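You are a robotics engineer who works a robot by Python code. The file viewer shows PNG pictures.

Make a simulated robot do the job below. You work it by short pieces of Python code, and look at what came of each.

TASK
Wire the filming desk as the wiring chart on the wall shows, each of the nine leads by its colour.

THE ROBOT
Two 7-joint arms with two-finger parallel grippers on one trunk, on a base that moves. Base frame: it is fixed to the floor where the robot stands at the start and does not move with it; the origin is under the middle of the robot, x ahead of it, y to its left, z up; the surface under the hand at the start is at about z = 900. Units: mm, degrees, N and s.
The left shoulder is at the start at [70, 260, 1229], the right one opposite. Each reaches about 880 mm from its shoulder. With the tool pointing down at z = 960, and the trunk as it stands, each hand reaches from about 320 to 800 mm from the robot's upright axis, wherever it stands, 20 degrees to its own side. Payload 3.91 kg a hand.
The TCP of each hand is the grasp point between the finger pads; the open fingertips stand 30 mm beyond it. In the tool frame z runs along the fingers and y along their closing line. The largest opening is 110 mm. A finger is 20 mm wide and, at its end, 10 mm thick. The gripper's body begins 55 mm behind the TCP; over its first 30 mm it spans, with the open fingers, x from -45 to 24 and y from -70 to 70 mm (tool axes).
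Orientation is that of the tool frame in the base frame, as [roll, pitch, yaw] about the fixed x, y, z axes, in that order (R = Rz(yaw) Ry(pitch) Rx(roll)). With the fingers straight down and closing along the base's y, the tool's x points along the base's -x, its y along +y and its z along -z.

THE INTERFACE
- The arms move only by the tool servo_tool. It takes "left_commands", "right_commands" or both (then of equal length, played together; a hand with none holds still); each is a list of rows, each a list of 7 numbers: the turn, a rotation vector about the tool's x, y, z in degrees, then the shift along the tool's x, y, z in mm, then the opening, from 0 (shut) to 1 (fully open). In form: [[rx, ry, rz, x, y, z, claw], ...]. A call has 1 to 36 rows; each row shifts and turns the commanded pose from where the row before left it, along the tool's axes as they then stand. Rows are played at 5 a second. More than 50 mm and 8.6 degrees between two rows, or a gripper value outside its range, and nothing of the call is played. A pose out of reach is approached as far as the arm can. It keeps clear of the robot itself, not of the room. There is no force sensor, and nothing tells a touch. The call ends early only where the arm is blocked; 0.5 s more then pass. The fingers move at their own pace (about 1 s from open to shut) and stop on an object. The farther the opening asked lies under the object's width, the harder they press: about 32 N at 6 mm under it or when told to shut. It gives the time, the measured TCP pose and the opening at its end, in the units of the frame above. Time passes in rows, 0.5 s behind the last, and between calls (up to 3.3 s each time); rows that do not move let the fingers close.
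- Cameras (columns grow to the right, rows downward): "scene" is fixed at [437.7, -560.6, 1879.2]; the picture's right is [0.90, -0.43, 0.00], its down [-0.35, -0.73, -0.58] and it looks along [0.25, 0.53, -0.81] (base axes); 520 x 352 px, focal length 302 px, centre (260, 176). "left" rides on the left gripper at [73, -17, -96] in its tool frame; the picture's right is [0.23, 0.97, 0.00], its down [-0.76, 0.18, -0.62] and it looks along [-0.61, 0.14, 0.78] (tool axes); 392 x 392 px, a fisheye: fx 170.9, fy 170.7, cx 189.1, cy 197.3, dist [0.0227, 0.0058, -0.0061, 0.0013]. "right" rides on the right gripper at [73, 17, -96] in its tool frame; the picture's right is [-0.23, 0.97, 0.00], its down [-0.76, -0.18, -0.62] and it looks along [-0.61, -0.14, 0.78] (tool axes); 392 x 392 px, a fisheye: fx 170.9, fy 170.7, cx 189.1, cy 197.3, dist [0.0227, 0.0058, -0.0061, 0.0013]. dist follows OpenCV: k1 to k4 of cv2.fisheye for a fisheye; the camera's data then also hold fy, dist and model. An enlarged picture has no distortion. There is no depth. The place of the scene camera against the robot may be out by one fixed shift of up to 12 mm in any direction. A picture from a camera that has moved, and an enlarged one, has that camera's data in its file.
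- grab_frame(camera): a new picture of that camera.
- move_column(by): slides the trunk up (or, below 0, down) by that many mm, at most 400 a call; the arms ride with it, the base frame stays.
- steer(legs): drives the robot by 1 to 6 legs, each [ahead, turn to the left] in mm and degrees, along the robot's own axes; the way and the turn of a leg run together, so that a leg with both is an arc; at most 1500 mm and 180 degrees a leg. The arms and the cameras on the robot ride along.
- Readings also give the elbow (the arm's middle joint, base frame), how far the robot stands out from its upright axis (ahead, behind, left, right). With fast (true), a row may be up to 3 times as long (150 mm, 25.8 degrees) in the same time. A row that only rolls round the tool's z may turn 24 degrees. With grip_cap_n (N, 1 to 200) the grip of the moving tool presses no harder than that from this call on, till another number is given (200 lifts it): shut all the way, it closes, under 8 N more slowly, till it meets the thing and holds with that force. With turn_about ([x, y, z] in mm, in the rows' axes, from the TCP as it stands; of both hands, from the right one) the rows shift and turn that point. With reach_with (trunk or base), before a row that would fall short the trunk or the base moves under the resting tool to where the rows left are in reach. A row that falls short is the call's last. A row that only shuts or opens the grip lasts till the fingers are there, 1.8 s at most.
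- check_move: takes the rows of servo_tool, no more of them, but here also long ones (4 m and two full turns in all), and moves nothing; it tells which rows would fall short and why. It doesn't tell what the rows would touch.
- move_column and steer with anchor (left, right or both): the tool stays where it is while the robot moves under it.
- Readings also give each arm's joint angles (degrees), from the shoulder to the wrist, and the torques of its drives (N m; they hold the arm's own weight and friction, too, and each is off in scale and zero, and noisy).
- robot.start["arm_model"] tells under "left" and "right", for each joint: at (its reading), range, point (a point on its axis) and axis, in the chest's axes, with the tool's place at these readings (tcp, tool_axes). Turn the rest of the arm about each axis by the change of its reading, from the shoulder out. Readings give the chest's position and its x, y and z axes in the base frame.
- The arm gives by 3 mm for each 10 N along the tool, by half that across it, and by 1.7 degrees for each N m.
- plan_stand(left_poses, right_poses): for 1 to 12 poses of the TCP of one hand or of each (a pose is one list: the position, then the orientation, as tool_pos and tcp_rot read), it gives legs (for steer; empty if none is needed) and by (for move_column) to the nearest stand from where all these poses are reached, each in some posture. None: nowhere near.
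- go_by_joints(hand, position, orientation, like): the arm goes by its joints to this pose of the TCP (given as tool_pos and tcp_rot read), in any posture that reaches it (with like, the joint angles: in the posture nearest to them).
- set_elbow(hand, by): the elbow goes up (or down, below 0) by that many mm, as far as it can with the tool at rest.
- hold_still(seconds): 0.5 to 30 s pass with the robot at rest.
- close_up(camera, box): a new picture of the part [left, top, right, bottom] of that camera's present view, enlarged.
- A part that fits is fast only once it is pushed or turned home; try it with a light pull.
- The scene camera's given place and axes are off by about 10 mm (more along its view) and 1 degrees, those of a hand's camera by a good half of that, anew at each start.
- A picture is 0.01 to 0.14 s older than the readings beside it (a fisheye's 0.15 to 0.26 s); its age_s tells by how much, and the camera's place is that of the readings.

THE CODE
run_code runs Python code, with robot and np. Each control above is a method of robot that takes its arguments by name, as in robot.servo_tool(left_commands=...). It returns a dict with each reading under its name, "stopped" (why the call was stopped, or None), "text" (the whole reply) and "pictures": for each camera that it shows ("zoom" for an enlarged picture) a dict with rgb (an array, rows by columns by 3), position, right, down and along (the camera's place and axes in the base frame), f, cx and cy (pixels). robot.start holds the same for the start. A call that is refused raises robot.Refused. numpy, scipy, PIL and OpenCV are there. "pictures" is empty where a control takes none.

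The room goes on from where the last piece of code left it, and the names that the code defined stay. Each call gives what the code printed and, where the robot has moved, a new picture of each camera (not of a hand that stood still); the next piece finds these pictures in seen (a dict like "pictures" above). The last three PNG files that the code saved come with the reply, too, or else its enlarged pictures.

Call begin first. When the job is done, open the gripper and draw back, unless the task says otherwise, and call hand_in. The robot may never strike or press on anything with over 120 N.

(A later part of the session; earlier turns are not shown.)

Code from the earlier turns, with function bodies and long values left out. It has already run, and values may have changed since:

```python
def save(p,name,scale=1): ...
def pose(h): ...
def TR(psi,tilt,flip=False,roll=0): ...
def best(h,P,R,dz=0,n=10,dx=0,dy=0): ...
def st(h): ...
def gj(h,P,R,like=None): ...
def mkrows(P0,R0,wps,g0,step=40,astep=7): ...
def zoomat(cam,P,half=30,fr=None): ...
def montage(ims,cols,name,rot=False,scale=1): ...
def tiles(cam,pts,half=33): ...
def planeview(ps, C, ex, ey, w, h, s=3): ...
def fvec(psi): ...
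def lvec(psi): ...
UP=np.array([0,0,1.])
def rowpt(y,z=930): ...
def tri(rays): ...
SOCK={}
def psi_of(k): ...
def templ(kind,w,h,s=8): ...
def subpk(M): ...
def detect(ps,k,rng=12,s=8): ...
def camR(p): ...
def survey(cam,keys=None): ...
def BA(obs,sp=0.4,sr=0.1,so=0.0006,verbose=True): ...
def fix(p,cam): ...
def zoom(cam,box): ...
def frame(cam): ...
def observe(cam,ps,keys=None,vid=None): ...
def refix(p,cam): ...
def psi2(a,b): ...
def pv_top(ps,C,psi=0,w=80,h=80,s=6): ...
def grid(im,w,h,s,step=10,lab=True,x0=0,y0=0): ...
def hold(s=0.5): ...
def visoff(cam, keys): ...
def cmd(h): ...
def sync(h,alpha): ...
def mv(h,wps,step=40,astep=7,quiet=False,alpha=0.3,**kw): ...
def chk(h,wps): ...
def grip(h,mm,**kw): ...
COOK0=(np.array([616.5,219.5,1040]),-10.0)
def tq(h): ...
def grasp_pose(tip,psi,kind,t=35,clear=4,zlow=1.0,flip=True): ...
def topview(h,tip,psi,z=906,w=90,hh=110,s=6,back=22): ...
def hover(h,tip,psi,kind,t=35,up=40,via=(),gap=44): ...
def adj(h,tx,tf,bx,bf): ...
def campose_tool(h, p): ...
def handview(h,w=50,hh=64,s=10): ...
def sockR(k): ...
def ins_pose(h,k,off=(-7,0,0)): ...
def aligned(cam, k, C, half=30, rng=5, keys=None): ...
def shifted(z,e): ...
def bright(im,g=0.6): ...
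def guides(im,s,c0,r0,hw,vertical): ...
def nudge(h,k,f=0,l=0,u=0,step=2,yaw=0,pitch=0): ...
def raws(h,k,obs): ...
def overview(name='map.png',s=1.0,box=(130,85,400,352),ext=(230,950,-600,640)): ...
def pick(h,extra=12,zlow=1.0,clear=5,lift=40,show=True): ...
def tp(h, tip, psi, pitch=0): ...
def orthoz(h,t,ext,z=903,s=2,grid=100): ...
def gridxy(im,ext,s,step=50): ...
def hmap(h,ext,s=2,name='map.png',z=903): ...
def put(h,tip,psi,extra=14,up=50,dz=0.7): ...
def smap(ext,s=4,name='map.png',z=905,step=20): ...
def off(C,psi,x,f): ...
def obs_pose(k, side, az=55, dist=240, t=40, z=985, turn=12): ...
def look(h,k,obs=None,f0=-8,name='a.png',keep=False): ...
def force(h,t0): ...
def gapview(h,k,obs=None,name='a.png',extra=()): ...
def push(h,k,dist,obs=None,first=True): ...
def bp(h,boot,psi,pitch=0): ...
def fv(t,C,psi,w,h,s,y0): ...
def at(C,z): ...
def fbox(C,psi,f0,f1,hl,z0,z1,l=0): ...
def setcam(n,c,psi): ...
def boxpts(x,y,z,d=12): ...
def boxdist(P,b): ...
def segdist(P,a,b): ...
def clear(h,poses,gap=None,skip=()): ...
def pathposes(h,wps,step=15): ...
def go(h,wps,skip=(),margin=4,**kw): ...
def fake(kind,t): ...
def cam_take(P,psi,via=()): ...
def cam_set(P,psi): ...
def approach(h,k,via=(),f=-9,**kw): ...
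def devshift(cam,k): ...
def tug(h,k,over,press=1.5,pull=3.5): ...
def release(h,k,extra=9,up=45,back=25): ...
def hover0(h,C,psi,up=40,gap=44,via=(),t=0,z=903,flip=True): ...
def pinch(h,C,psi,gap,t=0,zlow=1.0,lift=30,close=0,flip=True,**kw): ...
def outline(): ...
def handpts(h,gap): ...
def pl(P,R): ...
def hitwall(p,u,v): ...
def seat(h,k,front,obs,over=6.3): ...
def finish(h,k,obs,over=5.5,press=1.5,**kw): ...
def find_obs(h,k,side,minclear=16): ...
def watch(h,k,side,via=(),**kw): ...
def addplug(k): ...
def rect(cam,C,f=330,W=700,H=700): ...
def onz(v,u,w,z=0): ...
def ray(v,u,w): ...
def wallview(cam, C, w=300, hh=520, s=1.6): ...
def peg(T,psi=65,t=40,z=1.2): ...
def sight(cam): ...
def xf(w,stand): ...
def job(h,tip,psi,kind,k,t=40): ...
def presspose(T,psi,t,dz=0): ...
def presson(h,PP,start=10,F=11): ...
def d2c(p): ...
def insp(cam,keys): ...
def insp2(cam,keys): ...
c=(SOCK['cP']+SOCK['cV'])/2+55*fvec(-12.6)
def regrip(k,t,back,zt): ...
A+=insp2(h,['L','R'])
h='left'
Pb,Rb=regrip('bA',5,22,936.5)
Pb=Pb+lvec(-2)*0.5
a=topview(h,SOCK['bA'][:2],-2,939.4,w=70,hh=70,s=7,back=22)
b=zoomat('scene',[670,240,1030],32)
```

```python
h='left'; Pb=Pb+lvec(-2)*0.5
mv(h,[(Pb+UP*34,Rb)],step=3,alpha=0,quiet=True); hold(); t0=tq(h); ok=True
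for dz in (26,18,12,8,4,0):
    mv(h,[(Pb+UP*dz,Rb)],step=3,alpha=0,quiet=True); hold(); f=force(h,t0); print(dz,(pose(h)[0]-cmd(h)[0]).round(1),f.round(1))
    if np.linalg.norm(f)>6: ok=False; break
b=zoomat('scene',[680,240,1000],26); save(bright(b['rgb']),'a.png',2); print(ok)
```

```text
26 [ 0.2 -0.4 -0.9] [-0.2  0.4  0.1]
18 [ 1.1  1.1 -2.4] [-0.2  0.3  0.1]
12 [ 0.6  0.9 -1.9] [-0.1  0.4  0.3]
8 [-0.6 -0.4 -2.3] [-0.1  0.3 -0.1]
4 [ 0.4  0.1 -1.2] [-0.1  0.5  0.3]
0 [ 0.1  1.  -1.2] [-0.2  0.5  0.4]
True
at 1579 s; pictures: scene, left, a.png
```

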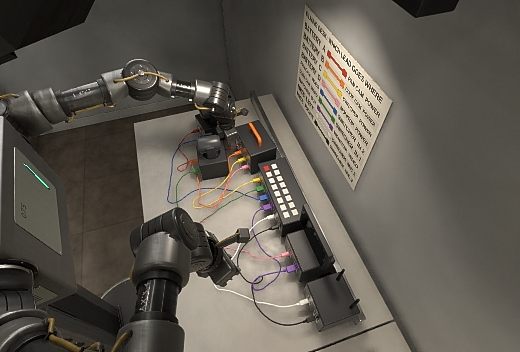

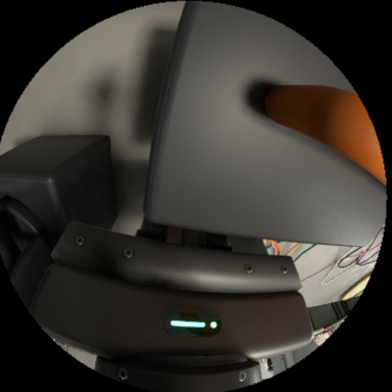

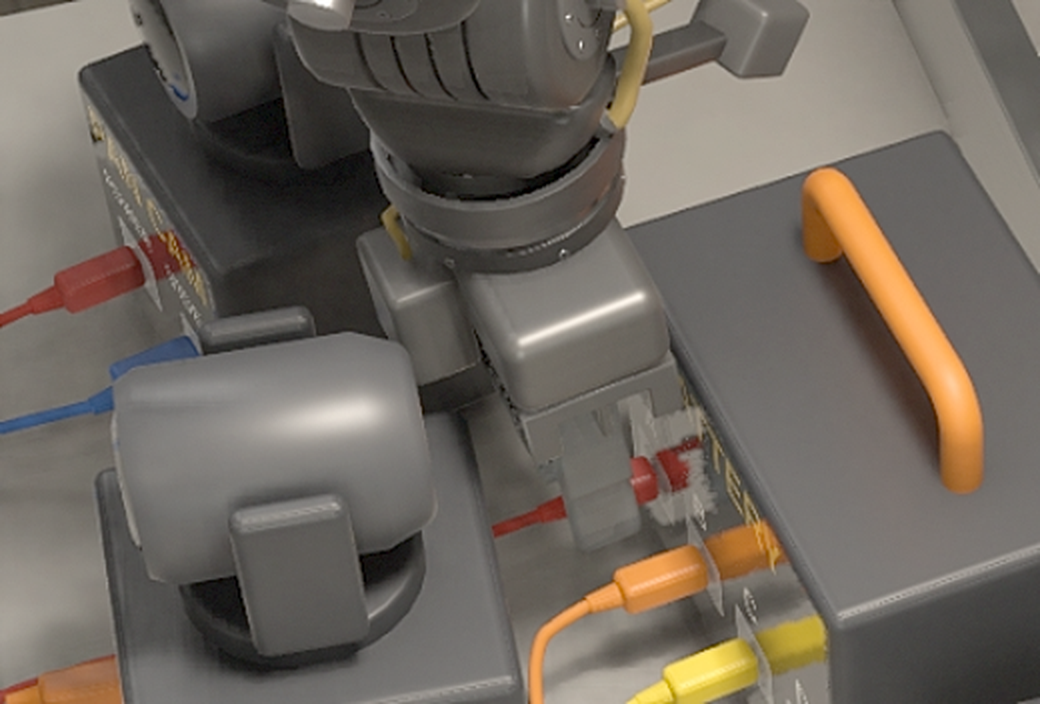

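```python
h='left'; f=fvec(-2)
print('gap',grip(h,0)); hold(); t1=tq(h); print(force(h,t0).round(1))
for d in (3,6):
    mv(h,[(Pb+f*d,Rb)],step=1.5,alpha=0,quiet=True); hold(); print(d,(pose(h)[0]-Pb).round(1),force(h,t1).round(1))
mv(h,[(Pb+f*1.0,Rb)],step=1.5,alpha=0,quiet=True); hold(); print(force(h,t1).round(1))
grip(h,20); hold()
mv(h,[(Pb+UP*20,Rb,None,4),(Pb+UP*60,Rb,None,8),(Pb+UP*160,Rb,None,20)],alpha=0,quiet=True)
go(h,[(np.array([668,235,1125.]),TR(-2,25,True),0.4)],step=20); hold()
montage(insp2(h,['bA','bB','bC','bD']),4,'a.png')
```

```text
gap 11.0
[-0.5  3.7 -0.5]
3 [ 0.9 -1.4 -1.5] [ 5.1 -0.7  0. ]
left at [689.1 244.8 965.3] err [-4.99  0.45 -1.09] rot err [-0.07  0.8  -0.2 ] gap 11.0
6 [ 1.   0.2 -1.1] [11.9 -0.1 -0.4]
[ 2.6 -0.9  0.1]
cam at [ 699.39  249.37 1248.17]
at 1590 s; pictures: scene, left, a.png
```

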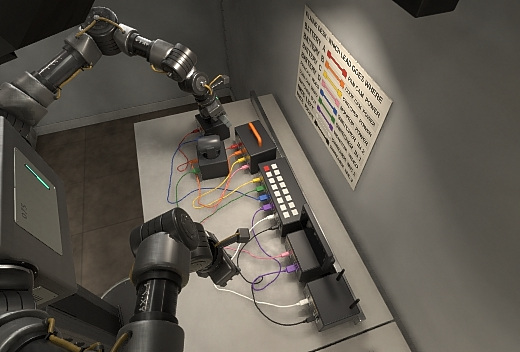

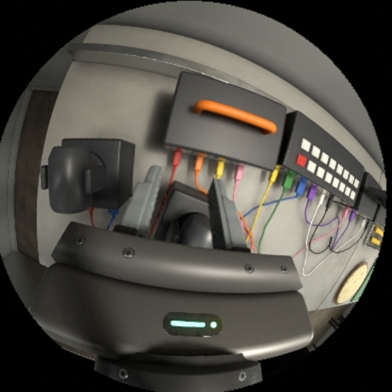

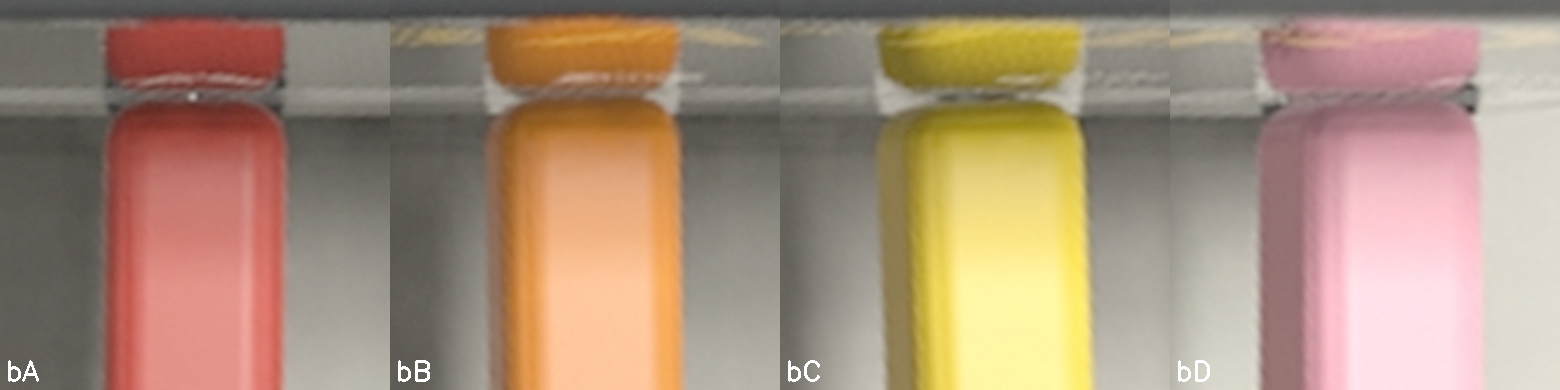

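```python
go('left',[(np.array([560,290,1180.]),TR(-10,22,True)),(np.array([420,340,1200.]),TR(-15,10,True),1.0)],step=30)
go('right',[(np.array([430,-540,1220.]),TR(-25,12,True),1.0)],step=30); hold(5); st('left'); st('right')
print('cook cam shift',np.linalg.norm(((SOCK['cP']+SOCK['cV'])/2+55*fvec(-12.6))[:2]-COOK0[0][:2]).round(1))
s0=robot.start['pictures']['scene']['rgb']; s1=frame('scene')['rgb']
montage([s0[70:345,120:400],s1[70:345,120:400]],2,'a.png',scale=2.6)
smap((250,950,-560,620),1.3,'map.png',925,100)
save(bright(zoom('scene',[270,0,420,195])['rgb'],0.8),'b.png',2.5)
```

```text
left [ 421.1  341.9 1199. ] [179.9 -10.  -14.7] gap 109.9 q [134.5, 58.1, -119.7, 131.0, -76.3, 14.6, -34.5]
right [ 429.6 -539.7 1220.2] [179.8 -12.  -24.8] gap 109.5 q [152.2, 66.6, -140.8, 113.9, -84.3, 11.9, -26.5]
cook cam shift 34.1
at 1600 s; pictures: scene, right, left, a.png, map.png, b.png
```

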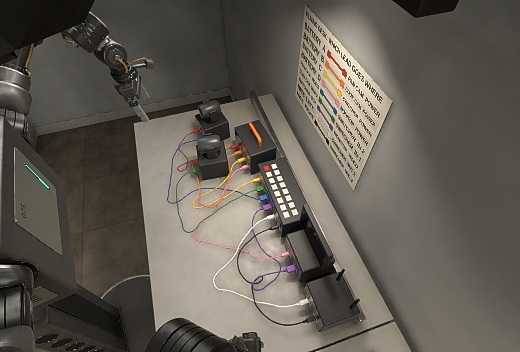

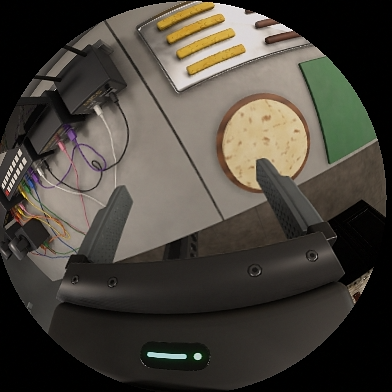

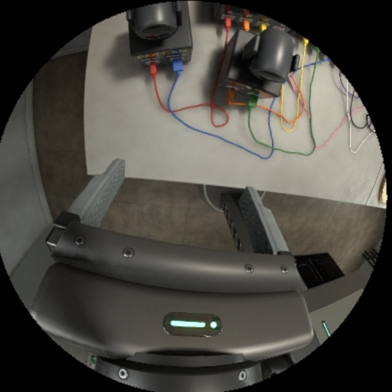

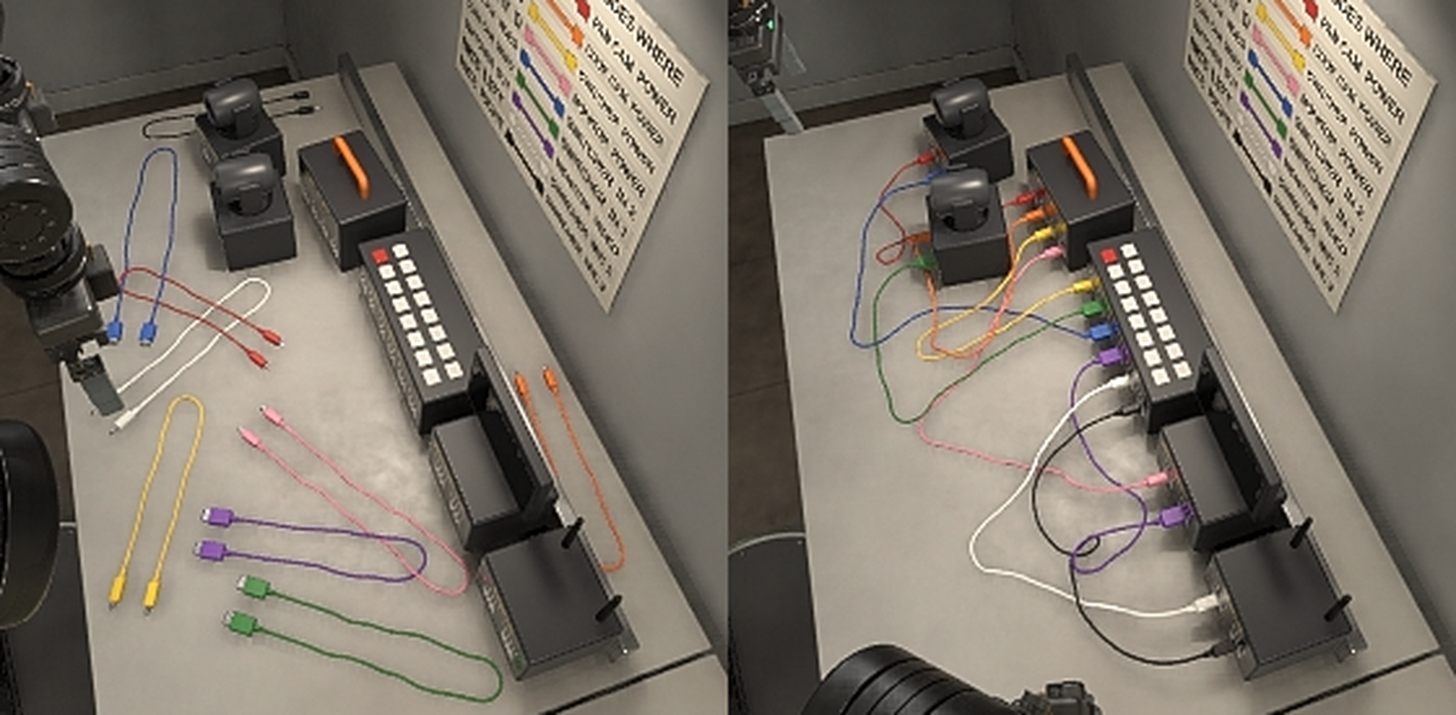

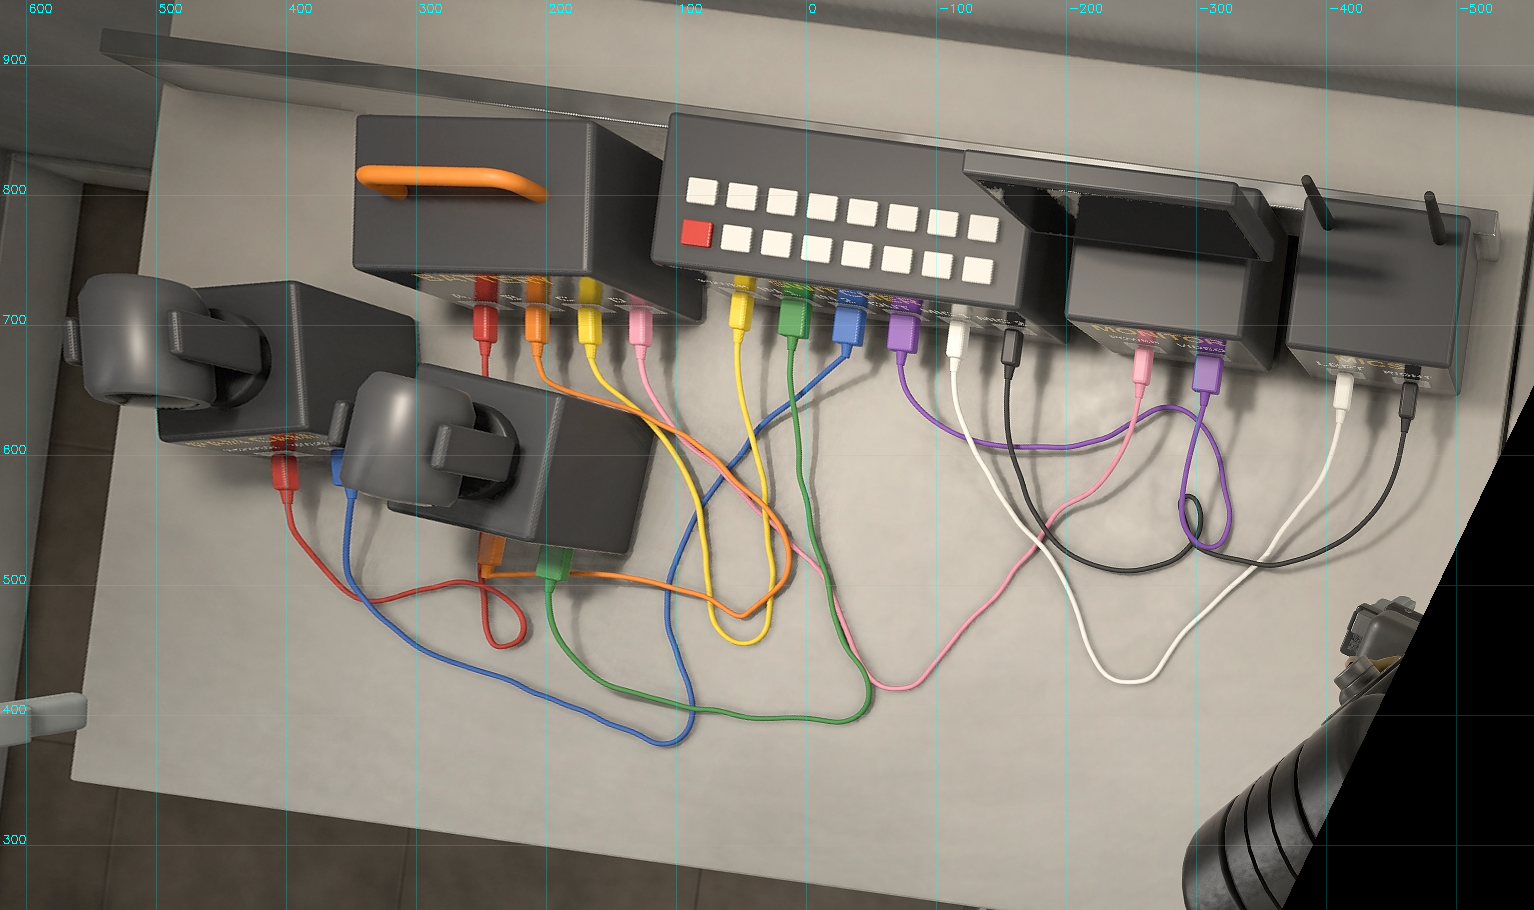

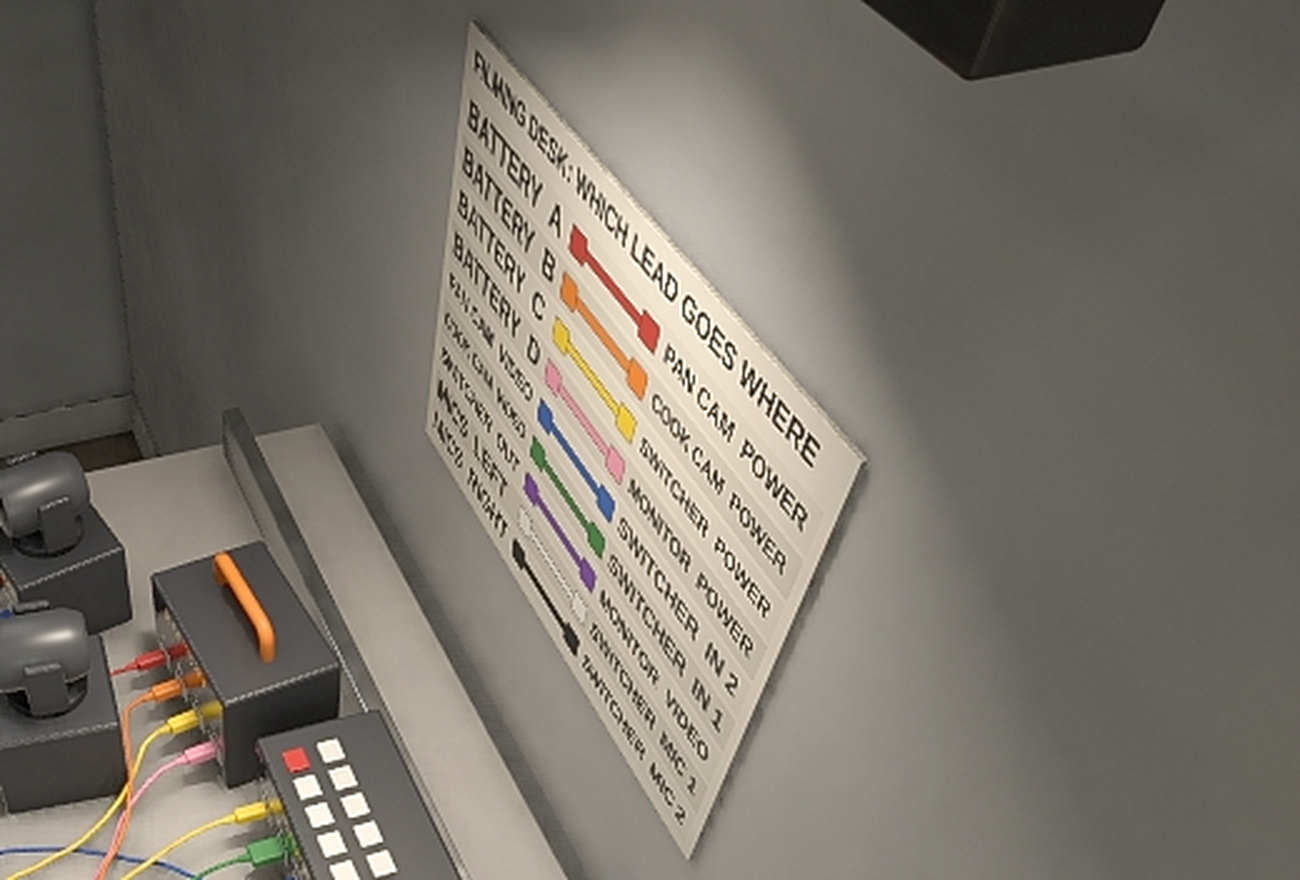

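Request:
hand_in()

```text
Handed in.
```

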